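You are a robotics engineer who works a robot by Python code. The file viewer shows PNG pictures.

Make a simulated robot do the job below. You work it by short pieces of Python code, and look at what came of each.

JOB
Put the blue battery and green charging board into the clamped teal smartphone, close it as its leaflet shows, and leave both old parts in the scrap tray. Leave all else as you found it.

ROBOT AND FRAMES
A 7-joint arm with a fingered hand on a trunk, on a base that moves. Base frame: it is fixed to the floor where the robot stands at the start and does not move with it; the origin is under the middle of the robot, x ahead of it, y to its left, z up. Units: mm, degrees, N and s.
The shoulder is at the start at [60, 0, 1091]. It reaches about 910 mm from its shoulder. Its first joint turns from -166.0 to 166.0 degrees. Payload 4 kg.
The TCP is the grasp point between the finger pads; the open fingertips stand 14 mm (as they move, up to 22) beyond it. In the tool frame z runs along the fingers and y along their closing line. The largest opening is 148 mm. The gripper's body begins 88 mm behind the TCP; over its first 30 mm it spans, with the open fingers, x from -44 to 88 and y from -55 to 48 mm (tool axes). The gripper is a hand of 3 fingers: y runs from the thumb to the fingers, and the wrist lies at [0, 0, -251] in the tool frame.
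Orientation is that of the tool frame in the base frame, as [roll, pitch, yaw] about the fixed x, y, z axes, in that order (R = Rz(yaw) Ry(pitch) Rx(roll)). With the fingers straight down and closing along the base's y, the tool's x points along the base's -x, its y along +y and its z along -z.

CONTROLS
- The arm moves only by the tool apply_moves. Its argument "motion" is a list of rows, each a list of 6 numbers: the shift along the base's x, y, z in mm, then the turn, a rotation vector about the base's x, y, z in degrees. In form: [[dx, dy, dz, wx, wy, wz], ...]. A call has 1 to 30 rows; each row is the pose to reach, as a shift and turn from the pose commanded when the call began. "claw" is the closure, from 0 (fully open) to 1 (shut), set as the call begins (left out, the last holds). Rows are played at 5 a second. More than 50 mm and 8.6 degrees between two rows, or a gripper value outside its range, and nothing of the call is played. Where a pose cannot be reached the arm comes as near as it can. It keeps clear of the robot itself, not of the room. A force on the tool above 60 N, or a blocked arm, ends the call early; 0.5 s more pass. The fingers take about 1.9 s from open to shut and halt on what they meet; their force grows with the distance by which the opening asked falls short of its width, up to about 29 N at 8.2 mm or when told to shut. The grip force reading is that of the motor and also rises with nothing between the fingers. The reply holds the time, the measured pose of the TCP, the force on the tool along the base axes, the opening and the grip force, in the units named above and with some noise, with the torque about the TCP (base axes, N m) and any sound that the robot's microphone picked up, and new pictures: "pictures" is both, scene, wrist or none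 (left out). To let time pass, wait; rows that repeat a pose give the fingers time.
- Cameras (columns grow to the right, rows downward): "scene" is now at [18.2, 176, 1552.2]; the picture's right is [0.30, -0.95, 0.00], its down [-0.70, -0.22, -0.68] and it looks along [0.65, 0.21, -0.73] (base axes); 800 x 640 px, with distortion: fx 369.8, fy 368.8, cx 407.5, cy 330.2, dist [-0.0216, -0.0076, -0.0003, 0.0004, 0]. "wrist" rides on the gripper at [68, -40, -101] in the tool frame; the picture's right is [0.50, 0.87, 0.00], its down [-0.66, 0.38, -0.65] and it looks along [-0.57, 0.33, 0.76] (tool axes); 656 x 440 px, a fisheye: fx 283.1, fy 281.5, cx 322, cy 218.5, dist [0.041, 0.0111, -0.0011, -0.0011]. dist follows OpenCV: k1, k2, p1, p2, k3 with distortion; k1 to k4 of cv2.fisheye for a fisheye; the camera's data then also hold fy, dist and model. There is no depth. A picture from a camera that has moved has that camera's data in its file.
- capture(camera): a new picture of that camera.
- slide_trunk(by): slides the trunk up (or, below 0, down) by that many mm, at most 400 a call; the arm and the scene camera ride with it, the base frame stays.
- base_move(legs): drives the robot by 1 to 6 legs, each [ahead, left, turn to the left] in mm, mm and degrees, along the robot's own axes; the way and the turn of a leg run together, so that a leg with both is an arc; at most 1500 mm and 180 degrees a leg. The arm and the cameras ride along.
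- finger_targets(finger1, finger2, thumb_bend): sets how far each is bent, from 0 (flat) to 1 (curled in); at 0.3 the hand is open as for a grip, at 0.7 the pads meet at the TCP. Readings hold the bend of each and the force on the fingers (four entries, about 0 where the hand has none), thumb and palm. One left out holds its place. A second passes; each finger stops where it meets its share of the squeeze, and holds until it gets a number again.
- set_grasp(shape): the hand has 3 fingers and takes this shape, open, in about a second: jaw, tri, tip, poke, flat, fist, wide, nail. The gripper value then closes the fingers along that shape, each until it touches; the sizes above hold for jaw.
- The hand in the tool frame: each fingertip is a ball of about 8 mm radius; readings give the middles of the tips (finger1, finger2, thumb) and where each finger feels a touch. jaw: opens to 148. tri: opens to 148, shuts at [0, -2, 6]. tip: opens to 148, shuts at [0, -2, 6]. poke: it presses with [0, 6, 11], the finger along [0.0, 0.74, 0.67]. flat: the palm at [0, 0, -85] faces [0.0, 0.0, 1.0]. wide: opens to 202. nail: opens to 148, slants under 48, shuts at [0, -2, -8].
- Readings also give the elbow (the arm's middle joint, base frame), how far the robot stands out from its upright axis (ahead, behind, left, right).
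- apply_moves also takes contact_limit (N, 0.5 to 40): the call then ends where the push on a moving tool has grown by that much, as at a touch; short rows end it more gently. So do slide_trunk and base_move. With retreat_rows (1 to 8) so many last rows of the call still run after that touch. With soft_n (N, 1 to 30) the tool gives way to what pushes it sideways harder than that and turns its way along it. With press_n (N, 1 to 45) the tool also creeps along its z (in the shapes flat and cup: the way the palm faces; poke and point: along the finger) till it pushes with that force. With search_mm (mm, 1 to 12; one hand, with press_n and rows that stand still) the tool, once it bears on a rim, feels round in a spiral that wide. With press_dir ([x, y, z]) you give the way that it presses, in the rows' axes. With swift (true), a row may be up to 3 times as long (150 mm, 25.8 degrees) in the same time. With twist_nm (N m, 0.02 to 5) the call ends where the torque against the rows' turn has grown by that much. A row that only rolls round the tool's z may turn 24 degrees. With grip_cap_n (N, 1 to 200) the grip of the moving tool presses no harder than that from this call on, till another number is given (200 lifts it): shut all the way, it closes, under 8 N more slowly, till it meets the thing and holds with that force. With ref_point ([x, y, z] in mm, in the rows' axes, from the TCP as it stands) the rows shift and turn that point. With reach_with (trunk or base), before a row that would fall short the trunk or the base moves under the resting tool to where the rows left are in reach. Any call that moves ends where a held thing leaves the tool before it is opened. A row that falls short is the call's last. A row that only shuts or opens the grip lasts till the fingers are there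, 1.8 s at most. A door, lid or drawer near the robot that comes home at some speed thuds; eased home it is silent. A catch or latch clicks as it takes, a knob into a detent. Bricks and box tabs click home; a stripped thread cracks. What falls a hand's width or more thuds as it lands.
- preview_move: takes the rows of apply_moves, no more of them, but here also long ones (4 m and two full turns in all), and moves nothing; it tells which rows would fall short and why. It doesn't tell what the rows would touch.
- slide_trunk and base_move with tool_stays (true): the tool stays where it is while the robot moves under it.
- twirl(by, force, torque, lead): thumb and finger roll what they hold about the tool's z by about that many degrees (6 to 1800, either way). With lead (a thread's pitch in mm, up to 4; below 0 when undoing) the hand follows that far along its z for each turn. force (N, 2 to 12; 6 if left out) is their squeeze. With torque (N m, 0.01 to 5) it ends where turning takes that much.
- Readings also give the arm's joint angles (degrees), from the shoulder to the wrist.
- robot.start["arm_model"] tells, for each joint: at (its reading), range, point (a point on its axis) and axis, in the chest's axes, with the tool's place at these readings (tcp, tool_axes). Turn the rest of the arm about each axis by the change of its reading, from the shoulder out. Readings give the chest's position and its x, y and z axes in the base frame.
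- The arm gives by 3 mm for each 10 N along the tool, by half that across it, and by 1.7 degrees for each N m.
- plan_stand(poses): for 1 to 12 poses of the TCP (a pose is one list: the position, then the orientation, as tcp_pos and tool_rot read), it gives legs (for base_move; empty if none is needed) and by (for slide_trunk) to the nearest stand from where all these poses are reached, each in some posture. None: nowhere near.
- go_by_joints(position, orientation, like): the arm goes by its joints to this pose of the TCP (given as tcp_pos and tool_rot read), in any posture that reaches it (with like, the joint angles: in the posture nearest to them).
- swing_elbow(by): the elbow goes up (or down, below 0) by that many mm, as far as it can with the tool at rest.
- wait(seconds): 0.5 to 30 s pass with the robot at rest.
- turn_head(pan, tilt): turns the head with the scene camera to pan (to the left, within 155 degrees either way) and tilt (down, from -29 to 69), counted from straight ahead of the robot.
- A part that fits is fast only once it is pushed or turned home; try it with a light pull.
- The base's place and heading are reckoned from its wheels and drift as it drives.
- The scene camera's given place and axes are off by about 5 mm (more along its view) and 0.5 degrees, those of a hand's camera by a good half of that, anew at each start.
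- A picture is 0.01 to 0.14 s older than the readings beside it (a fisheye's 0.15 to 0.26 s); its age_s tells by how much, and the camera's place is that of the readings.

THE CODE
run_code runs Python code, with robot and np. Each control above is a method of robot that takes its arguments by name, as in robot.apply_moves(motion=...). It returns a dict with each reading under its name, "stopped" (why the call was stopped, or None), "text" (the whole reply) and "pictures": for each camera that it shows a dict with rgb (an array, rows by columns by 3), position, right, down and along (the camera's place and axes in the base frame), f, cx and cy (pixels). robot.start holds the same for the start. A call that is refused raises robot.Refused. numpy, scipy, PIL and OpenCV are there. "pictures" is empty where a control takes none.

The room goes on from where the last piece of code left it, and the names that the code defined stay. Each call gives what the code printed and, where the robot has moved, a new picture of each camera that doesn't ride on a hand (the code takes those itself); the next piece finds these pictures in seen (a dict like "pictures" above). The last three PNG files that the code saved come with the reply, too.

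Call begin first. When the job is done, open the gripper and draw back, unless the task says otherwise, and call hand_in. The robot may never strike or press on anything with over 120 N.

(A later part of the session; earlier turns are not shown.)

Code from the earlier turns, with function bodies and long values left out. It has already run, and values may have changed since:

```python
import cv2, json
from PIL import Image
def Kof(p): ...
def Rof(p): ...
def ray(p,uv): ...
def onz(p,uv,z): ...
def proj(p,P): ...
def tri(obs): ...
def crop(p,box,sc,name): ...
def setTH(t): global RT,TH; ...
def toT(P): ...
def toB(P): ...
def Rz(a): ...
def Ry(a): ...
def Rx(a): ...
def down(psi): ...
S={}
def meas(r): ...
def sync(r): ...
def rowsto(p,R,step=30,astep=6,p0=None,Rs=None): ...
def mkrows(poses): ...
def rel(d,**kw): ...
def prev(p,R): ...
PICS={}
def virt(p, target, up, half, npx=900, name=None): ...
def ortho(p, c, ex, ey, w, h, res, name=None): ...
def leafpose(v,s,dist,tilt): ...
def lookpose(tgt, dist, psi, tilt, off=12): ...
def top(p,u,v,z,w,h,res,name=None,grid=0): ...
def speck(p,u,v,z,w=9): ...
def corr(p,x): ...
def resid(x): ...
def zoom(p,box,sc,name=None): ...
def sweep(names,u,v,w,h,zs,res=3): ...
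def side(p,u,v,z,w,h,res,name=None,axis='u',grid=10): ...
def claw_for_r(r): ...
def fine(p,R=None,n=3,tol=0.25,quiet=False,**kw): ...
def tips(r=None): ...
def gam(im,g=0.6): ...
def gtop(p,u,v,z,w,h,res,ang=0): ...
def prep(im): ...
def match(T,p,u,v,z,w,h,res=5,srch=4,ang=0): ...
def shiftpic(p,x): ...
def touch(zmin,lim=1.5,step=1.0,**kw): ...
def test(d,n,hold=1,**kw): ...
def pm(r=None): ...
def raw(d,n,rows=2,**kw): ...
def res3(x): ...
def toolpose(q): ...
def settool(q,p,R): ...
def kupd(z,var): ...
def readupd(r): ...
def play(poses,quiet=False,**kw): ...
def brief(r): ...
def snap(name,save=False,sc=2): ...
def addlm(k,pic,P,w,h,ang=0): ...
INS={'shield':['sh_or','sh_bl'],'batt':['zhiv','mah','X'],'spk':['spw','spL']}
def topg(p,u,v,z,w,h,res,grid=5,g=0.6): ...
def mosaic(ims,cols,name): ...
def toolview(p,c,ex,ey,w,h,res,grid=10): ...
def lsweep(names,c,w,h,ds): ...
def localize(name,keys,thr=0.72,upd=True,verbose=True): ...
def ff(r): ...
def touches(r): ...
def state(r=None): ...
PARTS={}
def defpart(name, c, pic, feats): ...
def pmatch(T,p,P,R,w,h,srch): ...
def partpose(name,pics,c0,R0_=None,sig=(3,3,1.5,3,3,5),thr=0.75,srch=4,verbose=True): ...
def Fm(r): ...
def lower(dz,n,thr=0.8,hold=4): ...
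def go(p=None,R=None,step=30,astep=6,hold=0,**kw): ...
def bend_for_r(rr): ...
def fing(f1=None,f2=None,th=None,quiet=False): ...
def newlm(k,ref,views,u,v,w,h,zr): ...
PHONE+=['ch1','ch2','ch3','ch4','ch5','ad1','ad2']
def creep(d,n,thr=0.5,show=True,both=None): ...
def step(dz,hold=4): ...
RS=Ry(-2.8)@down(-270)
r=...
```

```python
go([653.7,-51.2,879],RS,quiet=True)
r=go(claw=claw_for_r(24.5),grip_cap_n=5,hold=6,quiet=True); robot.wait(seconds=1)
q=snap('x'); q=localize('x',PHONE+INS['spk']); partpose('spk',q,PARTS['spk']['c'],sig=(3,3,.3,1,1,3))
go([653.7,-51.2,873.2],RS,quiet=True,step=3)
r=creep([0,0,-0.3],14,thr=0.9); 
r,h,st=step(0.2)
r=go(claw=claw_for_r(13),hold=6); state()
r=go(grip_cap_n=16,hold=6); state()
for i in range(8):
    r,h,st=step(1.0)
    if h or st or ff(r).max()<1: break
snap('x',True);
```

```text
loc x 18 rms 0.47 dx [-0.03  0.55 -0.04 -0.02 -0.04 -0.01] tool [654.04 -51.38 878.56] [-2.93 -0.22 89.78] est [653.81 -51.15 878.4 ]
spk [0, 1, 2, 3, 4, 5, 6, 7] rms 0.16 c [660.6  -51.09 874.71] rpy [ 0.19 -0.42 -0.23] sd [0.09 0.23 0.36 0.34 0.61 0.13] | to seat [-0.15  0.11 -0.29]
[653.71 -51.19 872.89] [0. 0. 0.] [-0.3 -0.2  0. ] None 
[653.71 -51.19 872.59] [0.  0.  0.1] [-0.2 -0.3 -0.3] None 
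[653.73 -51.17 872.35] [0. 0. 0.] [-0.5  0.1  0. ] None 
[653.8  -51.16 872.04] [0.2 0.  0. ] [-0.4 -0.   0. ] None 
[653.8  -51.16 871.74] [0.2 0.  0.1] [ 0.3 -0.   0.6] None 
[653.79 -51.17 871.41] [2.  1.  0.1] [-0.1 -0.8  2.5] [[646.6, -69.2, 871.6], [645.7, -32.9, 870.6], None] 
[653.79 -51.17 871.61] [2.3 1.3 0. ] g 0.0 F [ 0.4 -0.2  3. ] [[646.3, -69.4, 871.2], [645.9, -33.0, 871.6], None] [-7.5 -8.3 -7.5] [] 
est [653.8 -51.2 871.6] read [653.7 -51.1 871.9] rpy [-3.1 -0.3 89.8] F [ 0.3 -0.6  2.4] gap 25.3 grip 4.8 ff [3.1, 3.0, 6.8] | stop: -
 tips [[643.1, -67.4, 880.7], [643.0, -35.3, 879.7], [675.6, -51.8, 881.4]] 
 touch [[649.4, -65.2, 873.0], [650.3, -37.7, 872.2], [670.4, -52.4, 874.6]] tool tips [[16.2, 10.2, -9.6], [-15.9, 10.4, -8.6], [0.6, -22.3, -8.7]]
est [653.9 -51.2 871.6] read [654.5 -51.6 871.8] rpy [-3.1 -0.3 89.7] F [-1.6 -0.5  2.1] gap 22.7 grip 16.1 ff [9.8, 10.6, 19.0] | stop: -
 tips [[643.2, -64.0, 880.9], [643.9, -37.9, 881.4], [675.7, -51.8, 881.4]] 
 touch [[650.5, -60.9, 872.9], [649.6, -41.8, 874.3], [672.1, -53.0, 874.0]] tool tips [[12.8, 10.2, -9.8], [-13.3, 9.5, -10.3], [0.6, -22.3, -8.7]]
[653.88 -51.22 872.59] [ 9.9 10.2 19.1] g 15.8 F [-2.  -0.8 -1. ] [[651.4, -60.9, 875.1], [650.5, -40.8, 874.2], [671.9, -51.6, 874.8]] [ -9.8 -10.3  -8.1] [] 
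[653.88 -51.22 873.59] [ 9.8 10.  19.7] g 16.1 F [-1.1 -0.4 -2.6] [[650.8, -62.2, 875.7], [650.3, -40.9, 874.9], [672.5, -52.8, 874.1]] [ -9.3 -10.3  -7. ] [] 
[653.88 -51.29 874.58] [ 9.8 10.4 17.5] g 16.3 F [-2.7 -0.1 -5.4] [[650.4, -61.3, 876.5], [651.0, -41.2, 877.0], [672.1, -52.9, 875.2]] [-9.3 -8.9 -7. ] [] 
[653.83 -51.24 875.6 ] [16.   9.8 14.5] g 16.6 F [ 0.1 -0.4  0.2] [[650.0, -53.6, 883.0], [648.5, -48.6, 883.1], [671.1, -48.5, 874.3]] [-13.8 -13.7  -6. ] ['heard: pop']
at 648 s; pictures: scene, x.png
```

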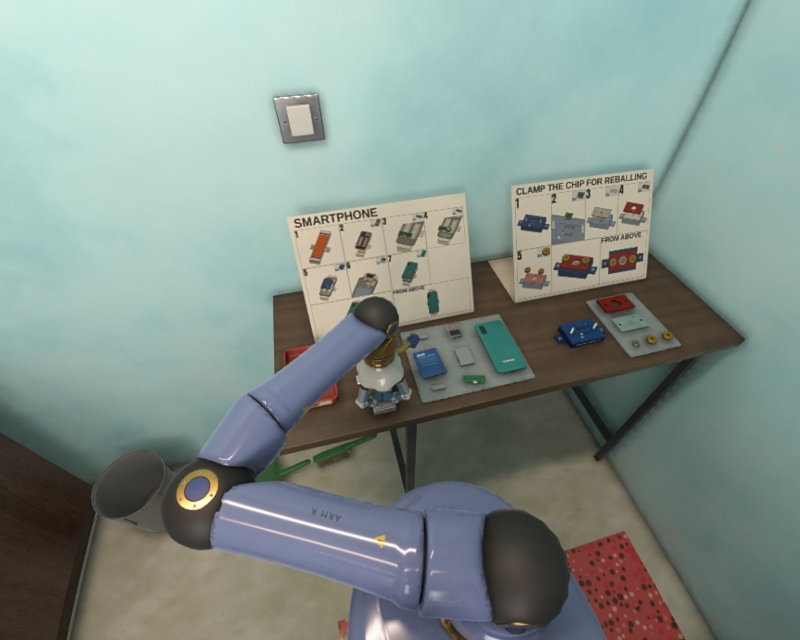

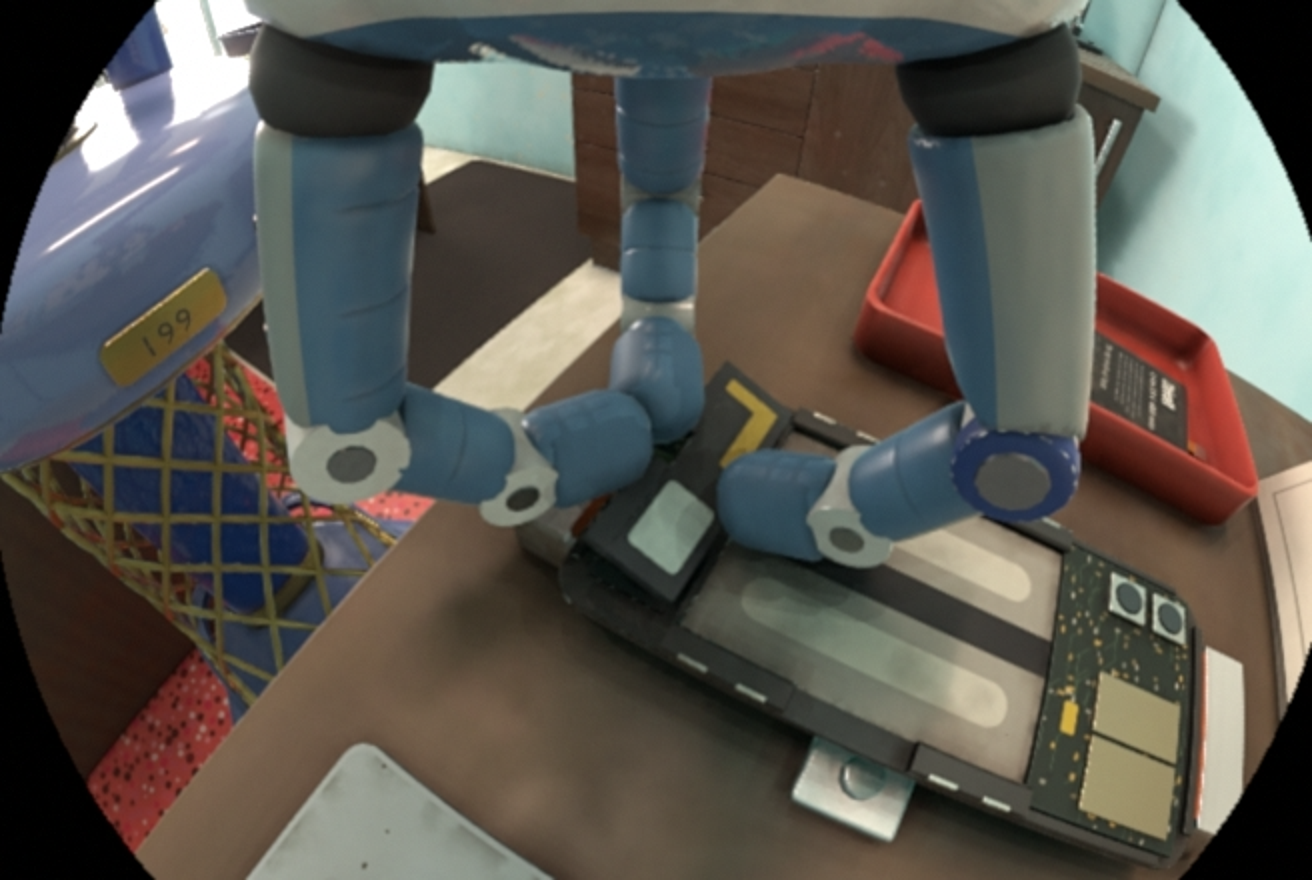

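```python
for c in (10,6,3):
    r=go(grip_cap_n=c,hold=5); state()
q=snap('x',True); q=localize('x',PHONE,upd=False)
partpose('spk',q,[660.7,-51.2,879.5],Ry(15),sig=(3,3,3,6,12,8));
```

```text
est [653.8 -51.2 875.6] read [652.8 -50.3 875.6] rpy [-3.  -0.1 89.9] F [0.2 0.1 0.5] gap 15.6 grip 10.4 ff [11.0, 7.0, 10.4] | stop: -
 tips [[643.6, -58.6, 887.9], [647.1, -45.5, 889.0], [674.5, -51.1, 882.5]] 
 touch [[649.0, -52.8, 883.5], [647.7, -48.0, 884.5], [670.6, -48.7, 873.8]] tool tips [[7.4, 9.5, -12.8], [-5.7, 6.0, -13.7], [-0.1, -21.1, -5.9]]
est [653.8 -51.2 875.6] read [652.8 -50.3 875.5] rpy [-3.  -0.1 89.9] F [0.1 0.1 0.1] gap 17.4 grip 5.7 ff [4.8, 3.0, 7.5] | stop: -
 tips [[643.2, -59.7, 887.3], [644.7, -43.4, 887.0], [674.5, -51.1, 882.5]] 
 touch [[649.2, -56.7, 879.9], [650.2, -43.6, 880.1], [670.5, -49.3, 873.7]] tool tips [[8.5, 10.0, -12.2], [-7.8, 8.5, -11.8], [-0.1, -21.1, -5.9]]
est [653.8 -51.2 875.6] read [652.8 -50.3 875.5] rpy [-3.  -0.1 89.9] F [-0.  -0.3  0.2] gap 19.1 grip 3.1 ff [3.0, 2.5, 5.5] | stop: -
 tips [[643.3, -64.4, 885.6], [642.9, -38.5, 884.5], [674.5, -51.1, 882.5]] 
 touch [[649.3, -61.6, 877.5], [650.3, -42.1, 875.3], [670.4, -52.1, 874.7]] tool tips [[13.2, 10.0, -10.5], [-12.7, 10.4, -9.4], [-0.1, -21.1, -5.9]]
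loc x 16 rms 0.4 dx [-0.08 -0.53  0.26 -0.03  0.04 -0.03] tool [653.72 -50.98 875.7 ] [-2.9  -0.16 89.8 ] est [653.76 -51.17 875.6 ]
spk [0, 2, 3, 4, 5, 6, 7] rms 0.22 c [660.18 -48.02 875.35] rpy [ 0.6   6.89 -1.04] sd [0.16 0.4  0.63 0.56 0.8  0.2 ] | to seat [-0.57  3.18  0.35]
at 652 s; pictures: scene, x.png
```

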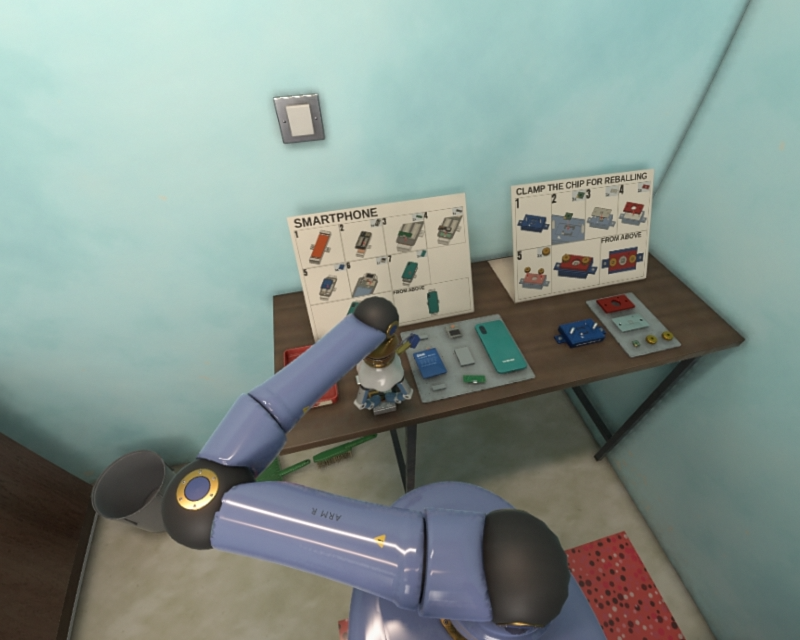

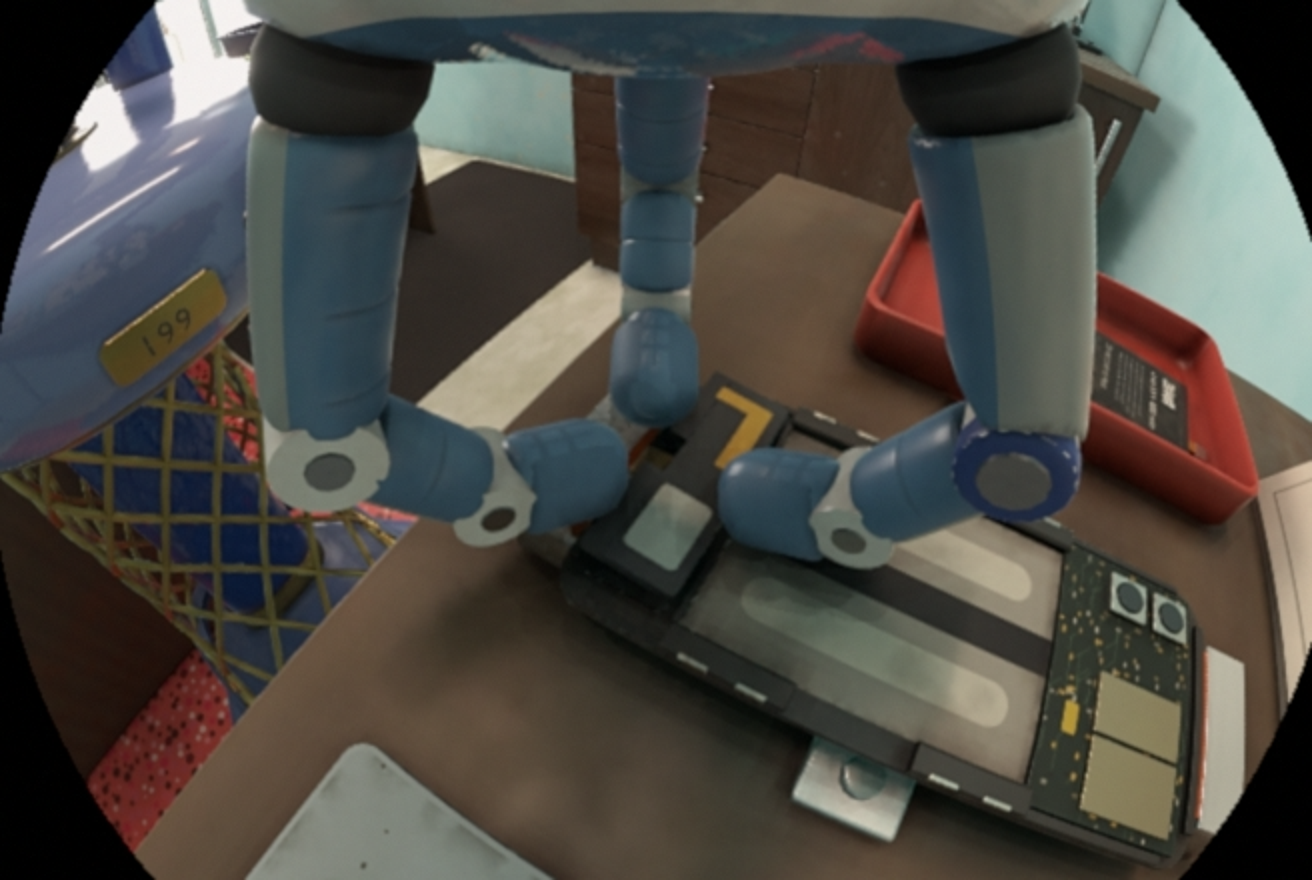

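```python
r=rel([0,0,14],step=2,hold=1); state()
q=snap('x'); q=localize('x',PHONE)
c,R=partpose('spk',q,[660.2,-48,889.5],Ry(7),sig=(2,2,1,4,6,4))
tp,tR=toolpose(q); SP_IN=(tR.T@(c-tp),tR.T@R); print(SP_IN[0])
def forpart(IN,c,R=np.eye(3)):
    Rt=R@IN[1].T
    return np.array(c,float)-Rt@IN[0],Rt
go(S['p']+[0,0,12],step=4,quiet=True)
p,R=forpart(SP_IN,[803.7,-179.3,890]); print(p,prev(p,R))
r=go(p,R,step=12,astep=3)
p,R=forpart(SP_IN,[803.7,-179.3,872])
r=go(p,R,step=4); state()
q=snap('x',True); partpose('spk',q,[803.7,-179.3,872],sig=(2,2,1,4,6,4));
```

```text
est [653.9 -51.2 889.6] read [655.9 -52.2 889.2] rpy [-3.  -0.1 89.9] F [0.7 0.4 0.7] gap 19.1 grip 3.3 ff [3.2, 2.5, 5.5] | stop: -
 tips [[642.7, -64.2, 897.7], [643.1, -38.5, 898.4], [674.7, -51.1, 896.5]] 
 touch [[649.6, -61.7, 891.6], [649.7, -40.9, 889.9], [671.5, -52.1, 888.4]] tool tips [[13.0, 10.8, -8.7], [-12.7, 10.4, -9.4], [-0.1, -21.1, -5.9]]
loc x 16 rms 0.33 dx [ 0.46  0.24  0.07 -0.06  0.08 -0.21] tool [653.86 -51.27 890.14] [-2.88 -0.25 89.76] est [653.93 -51.25 889.56]
spk [0, 2, 3, 4, 5, 6, 7] rms 0.23 c [660.28 -48.2  889.6 ] rpy [ 0.82  6.79 -1.07] sd [0.14 0.35 0.55 0.51 0.81 0.16] | to seat [-0.47  3.   14.6 ]
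[-3.09 -6.37  0.88]
[ 797.32 -182.49  889.83] every row is in reach
fingertips at the last pose, as now bent (base frame): [[801.0, 117.0, 897.0], [792.0, 141.0, 897.0], [825.0, 142.0, 899.0]]
est [ 797.4 -182.3  889.7] read [ 797.6 -182.1  889.5] rpy [-9.6  0.9 90.9] F [ 0.1  0.1 -0.5] gap 19.1 grip 2.8 ff [3.1, 2.5, 5.4] | stop: -
est [ 797.2 -182.7  871.7] read [ 796.8 -183.1  871.5] rpy [-9.6  0.9 90.9] F [0.6 0.7 0.6] gap 19.1 grip 3.1 ff [3.1, 2.5, 5.4] | stop: -
 tips [[785.8, -195.2, 878.7], [785.2, -170.0, 879.1], [817.0, -182.2, 881.1]] 
 touch [[793.1, -192.4, 873.9], [792.7, -172.9, 871.7], [814.0, -183.3, 872.4]] tool tips [[12.5, 10.2, -8.7], [-12.7, 10.4, -9.4], [-0.1, -21.1, -5.9]]
spk [0, 2, 3, 4, 5, 6, 7] rms 0.18 c [ 802.96 -180.12  871.98] rpy [-0.51 -0.03  0.09] sd [0.09 0.33 0.55 0.5  0.8  0.12] | to seat [ 142.21 -128.92   -3.02]
at 662 s; pictures: scene, x.png
```

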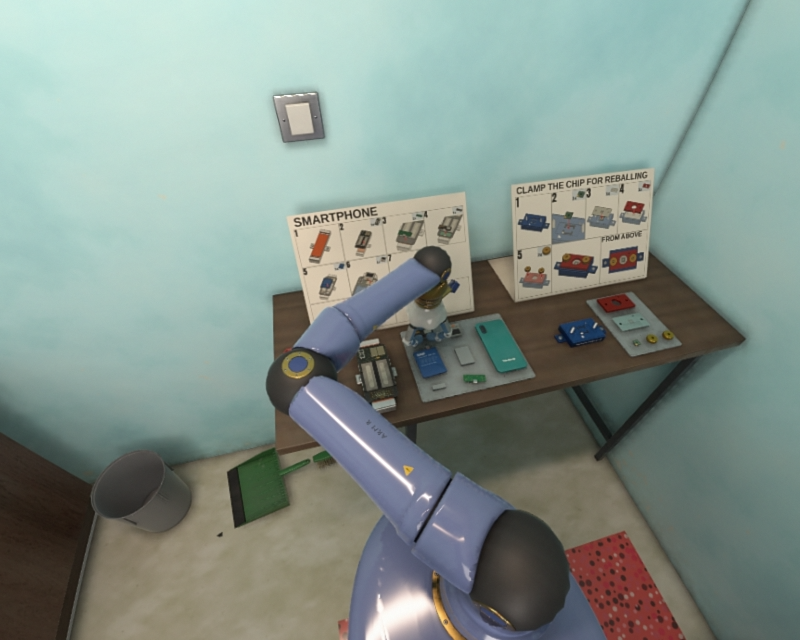

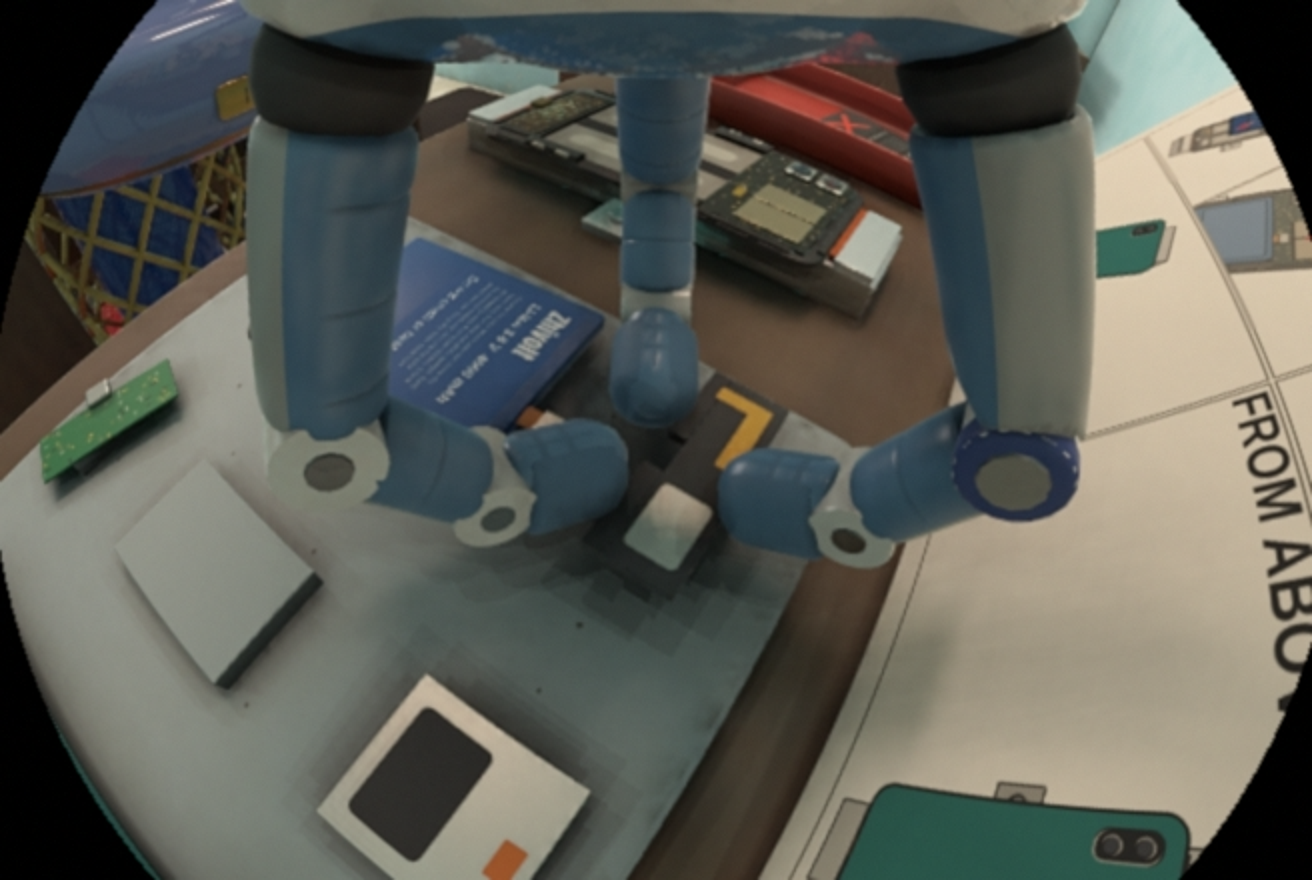

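```python
r=rel([0.4,0.4,-6.5],step=2,contact_limit=2)
for i in range(12):
    r,h,st=step(-0.5)
    if Fm(r)[2]>0.8 or st: break
def release(claw,n=4):
    r=go(claw=claw,hold=6,quiet=True)
    for i in range(n):
        if ff(r).max()<0.35: break
        r=robot.wait(seconds=1); S['r']=r
    brief(r); state(r); return r
SP_PLACE=(S['p'].copy(),S['R'].copy())
r=release(claw_for_r(26))
```

```text
est [ 797.9 -182.4  865.2] read [ 798.8 -182.7  865.1] rpy [-9.6  0.8 90.9] F [ 0.8  0.  -0.2] gap 19.1 grip 3.5 ff [3.1, 2.4, 5.4] | stop: -
[ 797.87 -182.36  864.7 ] [3.1 2.4 5.4] g 3.3 F [-0.1 -0.1 -0.3] [[793.0, -192.6, 866.1], [793.2, -172.8, 864.8], [814.9, -182.9, 865.9]] [-8.7 -9.4 -5.9] [] 
[ 797.87 -182.36  864.2 ] [3.1 2.4 5.4] g 1.6 F [-0.   0.2  0.3] [[793.7, -192.8, 866.3], [793.9, -172.3, 864.1], [815.0, -183.2, 865.3]] [-8.7 -9.4 -5.9] [] 
[ 797.91 -182.58  864.  ] [3.1 2.3 5.4] g 2.9 F [-0.3 -0.2 -0. ] [[794.0, -192.7, 865.7], [794.1, -172.6, 864.3], [814.6, -183.7, 865.7]] [-8.7 -9.4 -5.9] [] 
[ 797.99 -182.73  863.63] [3.  2.4 5.4] g 3.5 F [ 0.1  0.2 -0.3] [[793.6, -193.2, 865.7], [793.2, -173.0, 863.8], [815.7, -183.7, 864.1]] [-8.7 -9.4 -5.9] [] 
[ 797.85 -182.66  863.2 ] [3.1 2.4 5.4] g 2.6 F [-0.1 -0.1 -0.1] [[793.2, -192.8, 864.6], [793.6, -172.5, 863.5], [815.4, -182.9, 864.2]] [-8.7 -9.4 -5.9] [] 
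[ 797.91 -182.51  862.6 ] [3.  2.8 5.7] g 3.0 F [0.3 0.2 0.9] [[793.7, -192.4, 863.1], [793.3, -172.4, 862.5], [815.1, -183.3, 863.5]] [-8.7 -9.4 -5.9] [] 
est [ 798.  -182.4  862.5] read [ 798.4 -181.4  861.6] rpy [-9.6  0.9 90.9] F [0.1 0.1 0.2] gap 35.7 grip 0.0 ff [0.1, 0.0, 0.0] | stop: -
 tips [[784.4, -205.0, 867.9], [782.1, -159.2, 867.9], [822.8, -181.4, 874.4]] 
 touch None tool tips [[22.5, 12.8, -7.4], [-23.3, 14.4, -8.2], [-0.5, -26.5, -7.6]]
at 670 s; pictures: scene
```

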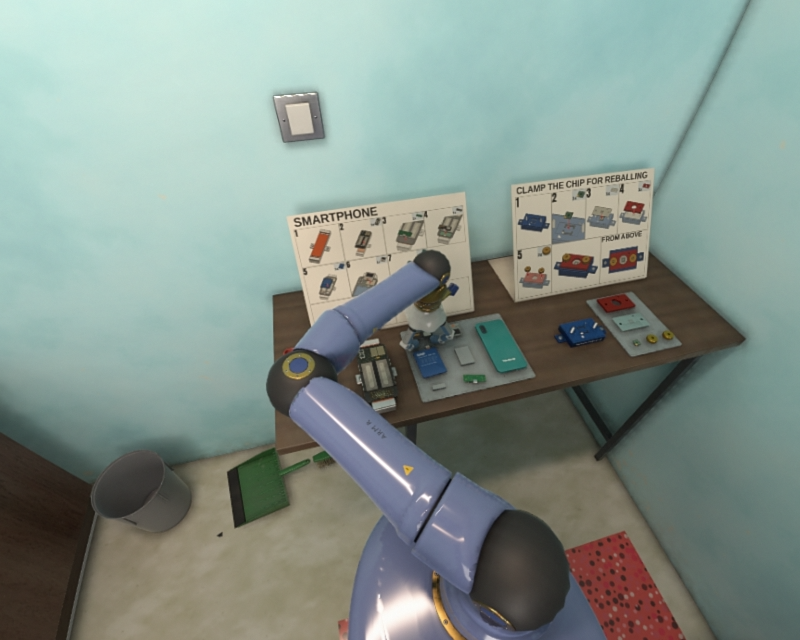

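```python
r=rel([0,0,12],step=3,quiet=True); q=snap('sp_rest',True); partpose('spk',q,[803.7,-179.3,862],sig=(2,2,1,4,6,4))
go([770,-170,915],quiet=True,step=12)
go([680,-52,915],down(-270),quiet=True)
robot.set_grasp(shape='jaw')
for nm,p,psi in [('d0',[665,-52,898],-300),('d1',[665,-52,898],-210),('d2',[665,-52,898],-120),('d3',[668,-52,898],-30)]:
    go(np.array(p)+[0,0,10],down(psi),quiet=True); go(p,quiet=True); snap(nm); localize(nm,PHONE)
mosaic([topg(PICS[n],663,-52,872.3,84,46,9) for n in ['d0','d1','d2','d3']],2,'a.png')
mosaic([gam(zoom(PICS[n],(230,200,430,330),4)) for n in ['d0','d1','d2','d3']],2,'b.png')
```

```text
spk [0, 1, 2, 3, 4, 5, 6, 7] rms 0.11 c [ 803.25 -179.82  862.85] rpy [ 1.   -0.08  0.68] sd [0.07 0.32 0.59 0.54 0.87 0.12] | to seat [ 142.5  -128.62  -12.15]
loc d0 10 rms 0.24 dx [ 0.35  0.01  1.2   0.02 -0.03 -0.06] tool [664.96 -51.81 897.77] [-0.21  0.19 60.44] est [665.07 -52.22 897.73]
loc d1 8 rms 0.16 dx [ 0.6   0.03  0.45  0.01 -0.06 -0.11] tool [665.27 -52.86 898.87] [  0.22   0.15 149.78] est [665.42 -52.63 897.72]
loc d2 10 rms 0.54 dx [-0.83  0.72 -0.43 -0.01 -0.01 -0.04] tool [664.66 -53.   897.69] [   0.2    -0.19 -120.08] est [665.23 -52.56 898.07]
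loc d3 14 rms 0.48 dx [ 0.23  0.02 -1.01 -0.03  0.01 -0.08] tool [668.36 -52.19 898.87] [ -0.15  -0.12 -29.91] est [668.24 -52.27 898.49]
at 692 s; pictures: scene, sp_rest.png, a.png, b.png
```

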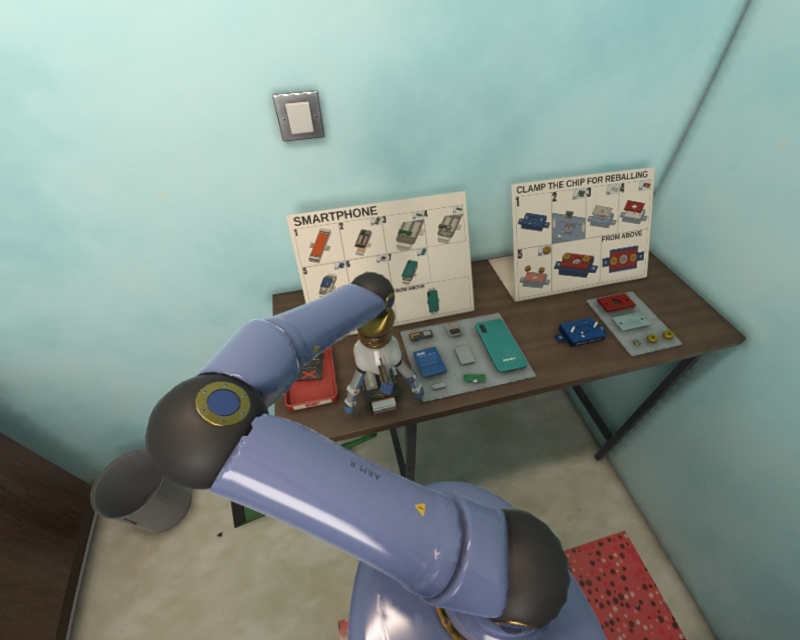

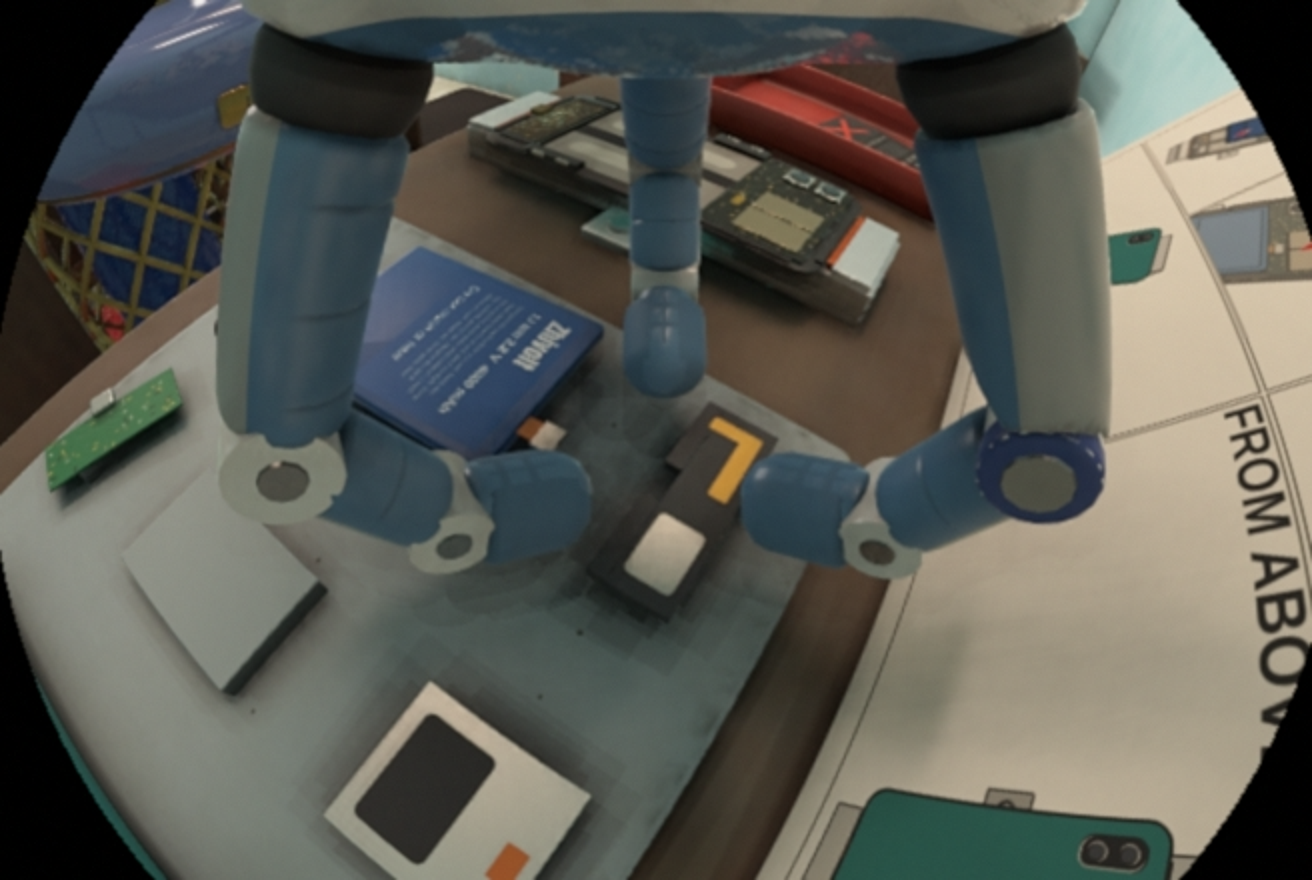

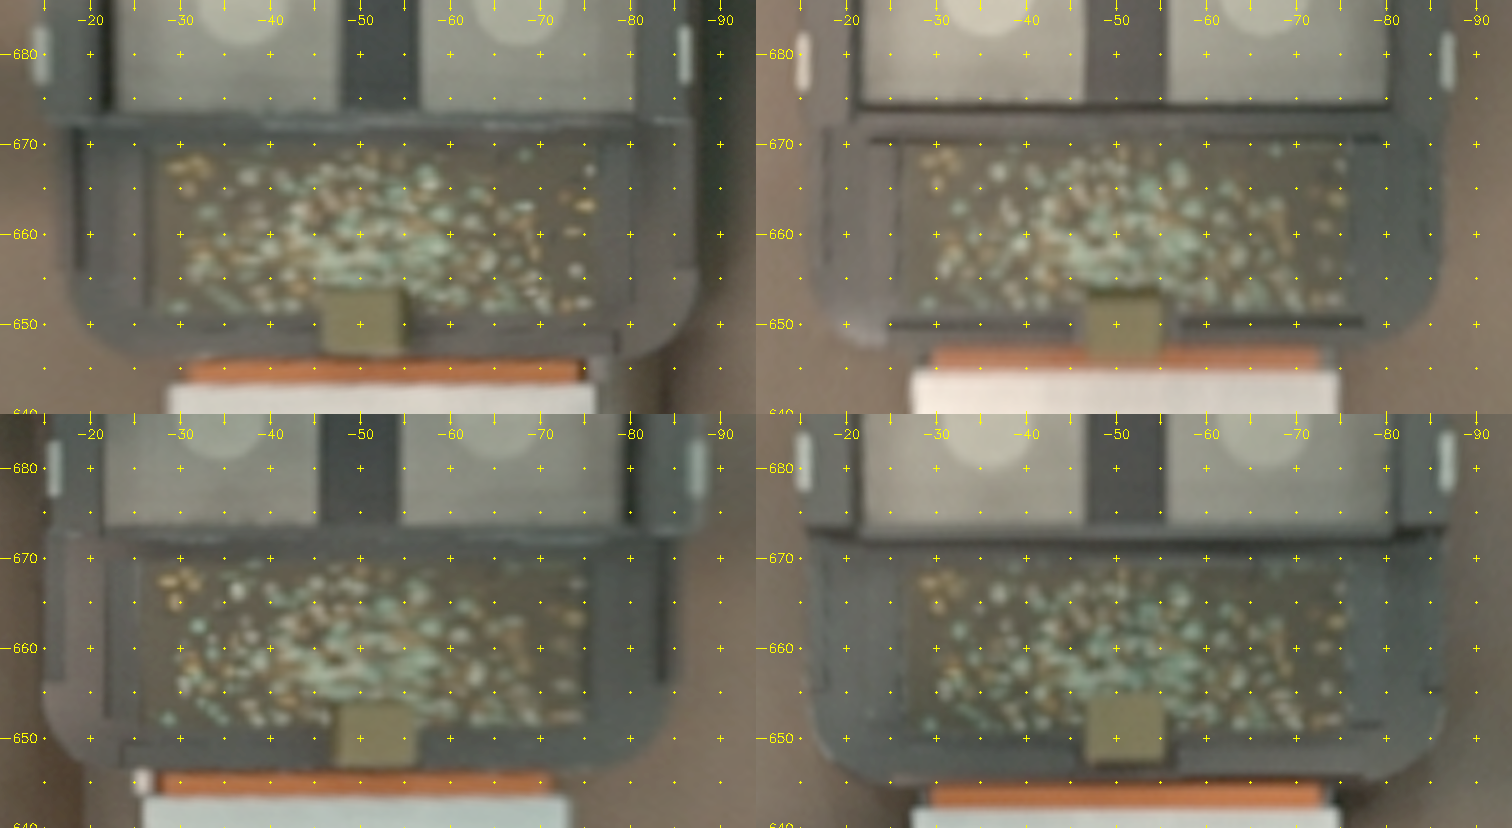

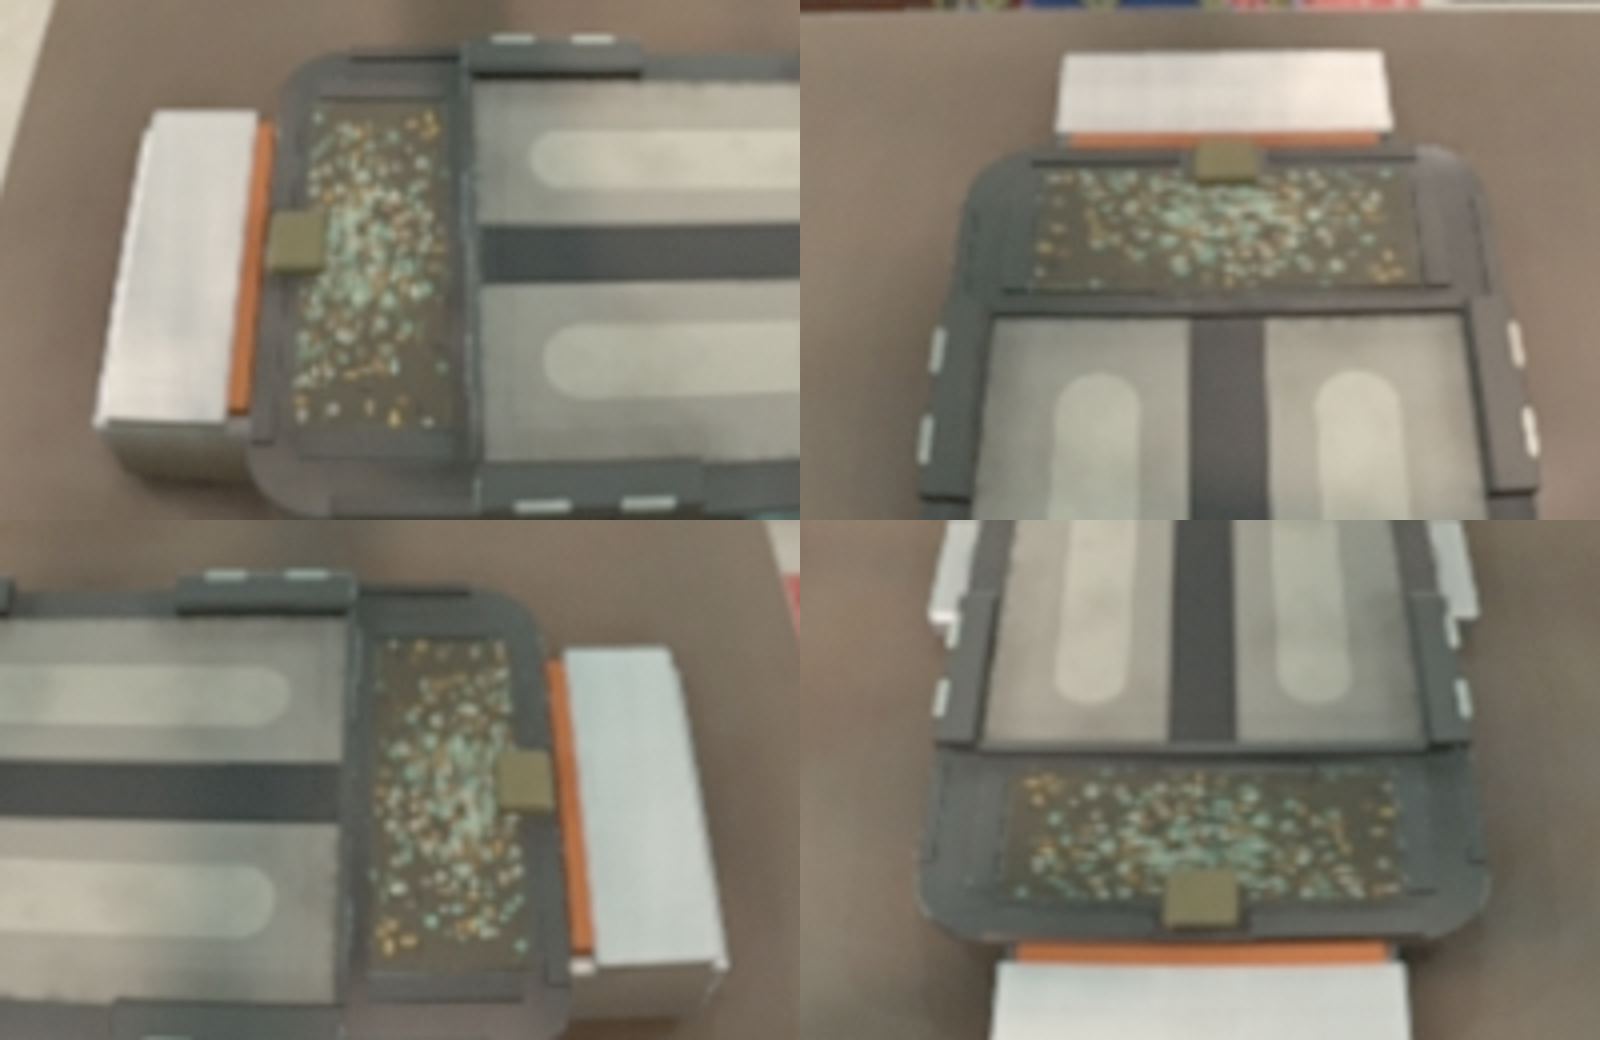

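```python
print('board',sweep(['d0','d1','d2','d3'],662,-51,44,12,np.arange(869,875,.1),res=5))
print('port',sweep(['d0','d1','d2','d3'],650.6,-51.2,11,9,np.arange(871,877,.1),res=5))
go(S['p']+[0,0,30],quiet=True)
p,R=lookpose([662,-52,872],150,-30,22,off=8)
go(p+[0,0,30],R,quiet=True); r=go(p,R); print(r['joint angles'])
pp=snap('s3'); pp=localize('s3',PHONE)
go(p+[0,0,40],R,quiet=True)
go([662,-30,935],down(-80),quiet=True)
p,R=lookpose([660,-45,872],165,-120,25,off=8)
print(prev(p+[0,0,30],R))
go(p+[0,0,30],R,quiet=True); r=go(p,R); print(r['joint angles'])
pp=snap('s4'); pp=localize('s4',PHONE)
Image.fromarray(gam(zoom(PICS['s3'],(240,215,420,305),8))).save('a.png')
Image.fromarray(gam(zoom(PICS['s4'],(250,205,410,305),8))).save('b.png')
```

```text
board (np.float64(871.4000000000005), np.float64(0.94))
port (np.float64(872.6000000000004), np.float64(0.42))
p [649.64 -51.5  894.47] view [ 0.82  0.   -0.58] clear leaflet 147.0 min z 874.0
est [649.7 -51.6 894.4] read [649.9 -52.  893.8] rpy [ 11.2 -18.9 -31.6] F [-0.6  0.4 -0.3] gap 147.4 grip 0.0 ff [0.0, 0.0, 0.1] | stop: -
[-82.2, 54.1, -82.8, 139.9, 92.1, 46.4, -122.8]
loc s3 13 rms 0.43 dx [ 1.21  1.06 -1.7   0.19 -0.46 -0.01] tool [651.27 -51.73 894.28] [ 11.51 -19.21 -31.77] est [649.67 -51.57 894.36]
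p [660.49 -18.71 901.79] view [ 0.   -0.85 -0.53] clear leaflet 126.0 min z 879.0
every row is in reach
fingertips at the last pose, as now bent (base frame): [[669.0, 292.0, 909.0], [646.0, 162.0, 961.0], [538.0, 239.0, 909.0]]
est [660.2 -18.9 901.7] read [659.6 -19.4 901.5] rpy [  13.1  -21.3 -122.5] F [ 0.   0.9 -0.6] gap 147.4 grip 0.1 ff [0.0, 0.0, 0.1] | stop: -
[-81.8, 84.6, -92.3, 109.1, 61.7, 79.6, 5.7]
loc s4 8 rms 0.3 dx [ 1.34 -0.63 -0.18  0.05 -0.05  0.06] tool [658.57 -18.85 901.82] [  13.06  -21.04 -122.48] est [660.22 -18.91 901.7 ]
at 701 s; pictures: scene, a.png, b.png
```

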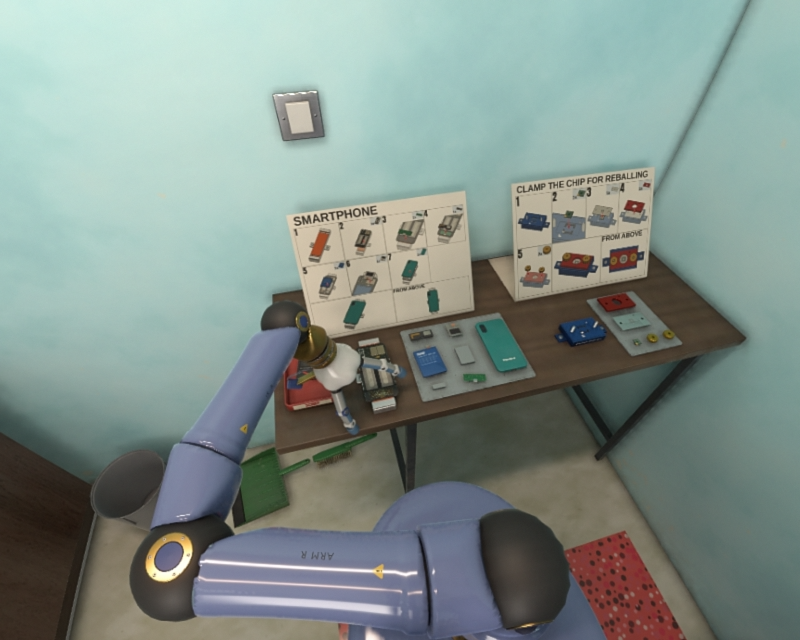

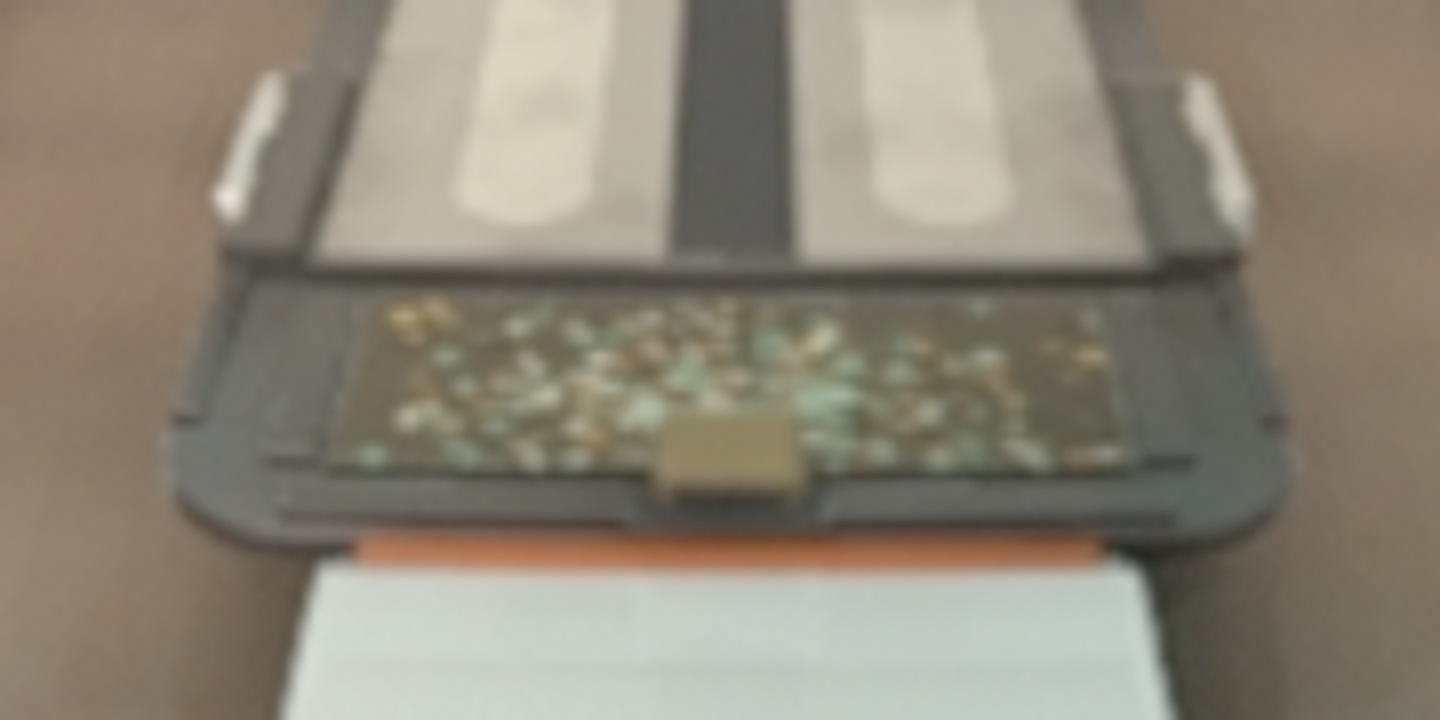

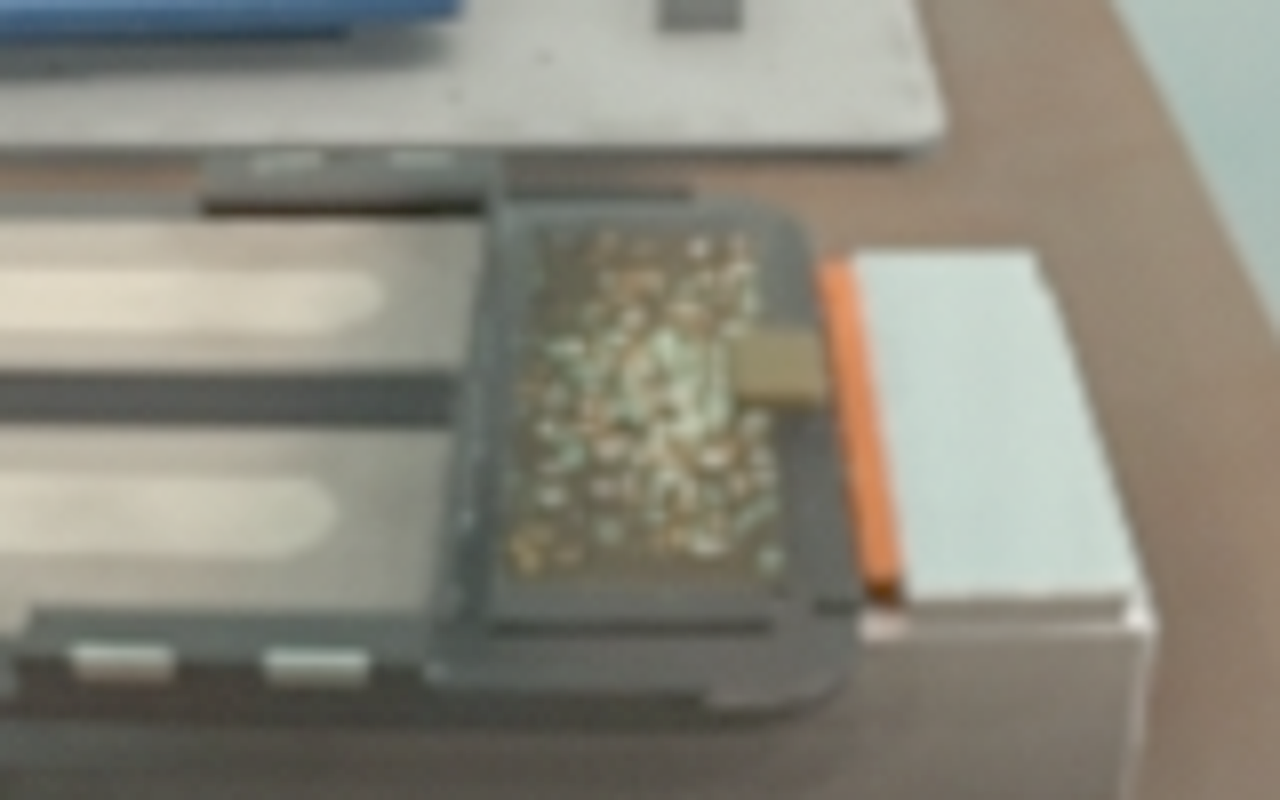

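```python
go(S['p']+[0,0,35],quiet=True); go([680,-52,935],down(-120),quiet=True)
zb=871.4
defpart('oldboard',[660.5,-51.25,zb],PICS['d1'],[(665,-33,zb,10,7),(656,-35,zb,10,7),(663,-44,zb,10,9),(663,-57,zb,10,9),(657,-66,zb,10,8),(664,-71,zb,8,8)])
for n in ['d0','d2','d3','s3','s4']: partpose('oldboard',PICS[n],PARTS['oldboard']['c'],sig=(3,3,.05,.1,.1,3))
def stretch(im,lo=1,hi=85):
    a,b=np.percentile(im,[lo,hi]); return np.clip((im.astype(float)-a)/(b-a)*255,0,255).astype(np.uint8)
def topx(p,u,v,z,w,h,res,ang=0,hi=85,grid=5):
    im=stretch(gtop(p,u,v,z,w,h,res,ang),hi=hi).copy()
    for a in np.arange(-(w//2//grid)*grid,w/2,grid):
        x=int(round((w/2-a)*res-.5)); cv2.putText(im,'%d'%a,(x-8,12),0,0.4,(255,0,255),1)
        for b in np.arange(-(h//2//grid)*grid,h/2,grid):
            y=int(round((h/2-b)*res-.5)); cv2.drawMarker(im,(x,y),(255,0,255),0,5,1)
            if a==0: cv2.putText(im,'%d'%b,(2,y+4),0,0.4,(255,0,255),1)
    return im
mosaic([topx(PICS[n],660.5,-51.25,zb,64,32,12) for n in ['d0','d1','d2','d3']]+[topx(PICS[n],655.6,-263,860.5,64,32,12,ang=-14.5,hi=99) for n in ['m0','m1']],2,'a.png')
print('new board',sweep(['m0','m1','m2','m3','m4'],656,-263,36,10,np.arange(857,865,.1),res=5))
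```

```text
oldboard [0, 1, 2, 3, 4, 5] rms 0.07 c [660.52 -51.31 871.4 ] rpy [-0.02 -0.   -0.02] sd [0.05 0.06 0.05 0.1  0.1  0.18] | to seat [ 0.02 -0.06 -0.  ]
oldboard [0, 1, 2, 3, 4, 5] rms 0.13 c [660.62 -51.24 871.39] rpy [ 0.04  0.   -0.05] sd [0.05 0.07 0.05 0.11 0.1  0.19] | to seat [ 0.12  0.01 -0.01]
oldboard [0, 1, 2, 3, 4, 5] rms 0.09 c [660.74 -51.29 871.39] rpy [0.   0.   0.01] sd [0.06 0.05 0.05 0.1  0.1  0.2 ] | to seat [ 0.24 -0.04 -0.01]
oldboard [0, 1, 2, 3, 4, 5] rms 0.3 c [660.6  -51.23 871.38] rpy [ 0.   -0.   -0.48] sd [0.11 0.07 0.05 0.1  0.1  0.33] | to seat [ 0.1   0.02 -0.02]
oldboard [0, 1, 2, 3, 5] rms 0.07 c [660.41 -51.08 871.4 ] rpy [-0.02  0.   -0.04] sd [0.06 0.13 0.05 0.1  0.1  0.22] | to seat [-0.09  0.17  0.  ]
new board (np.float64(860.9000000000009), np.float64(0.76))
at 704 s; pictures: scene, a.png
```

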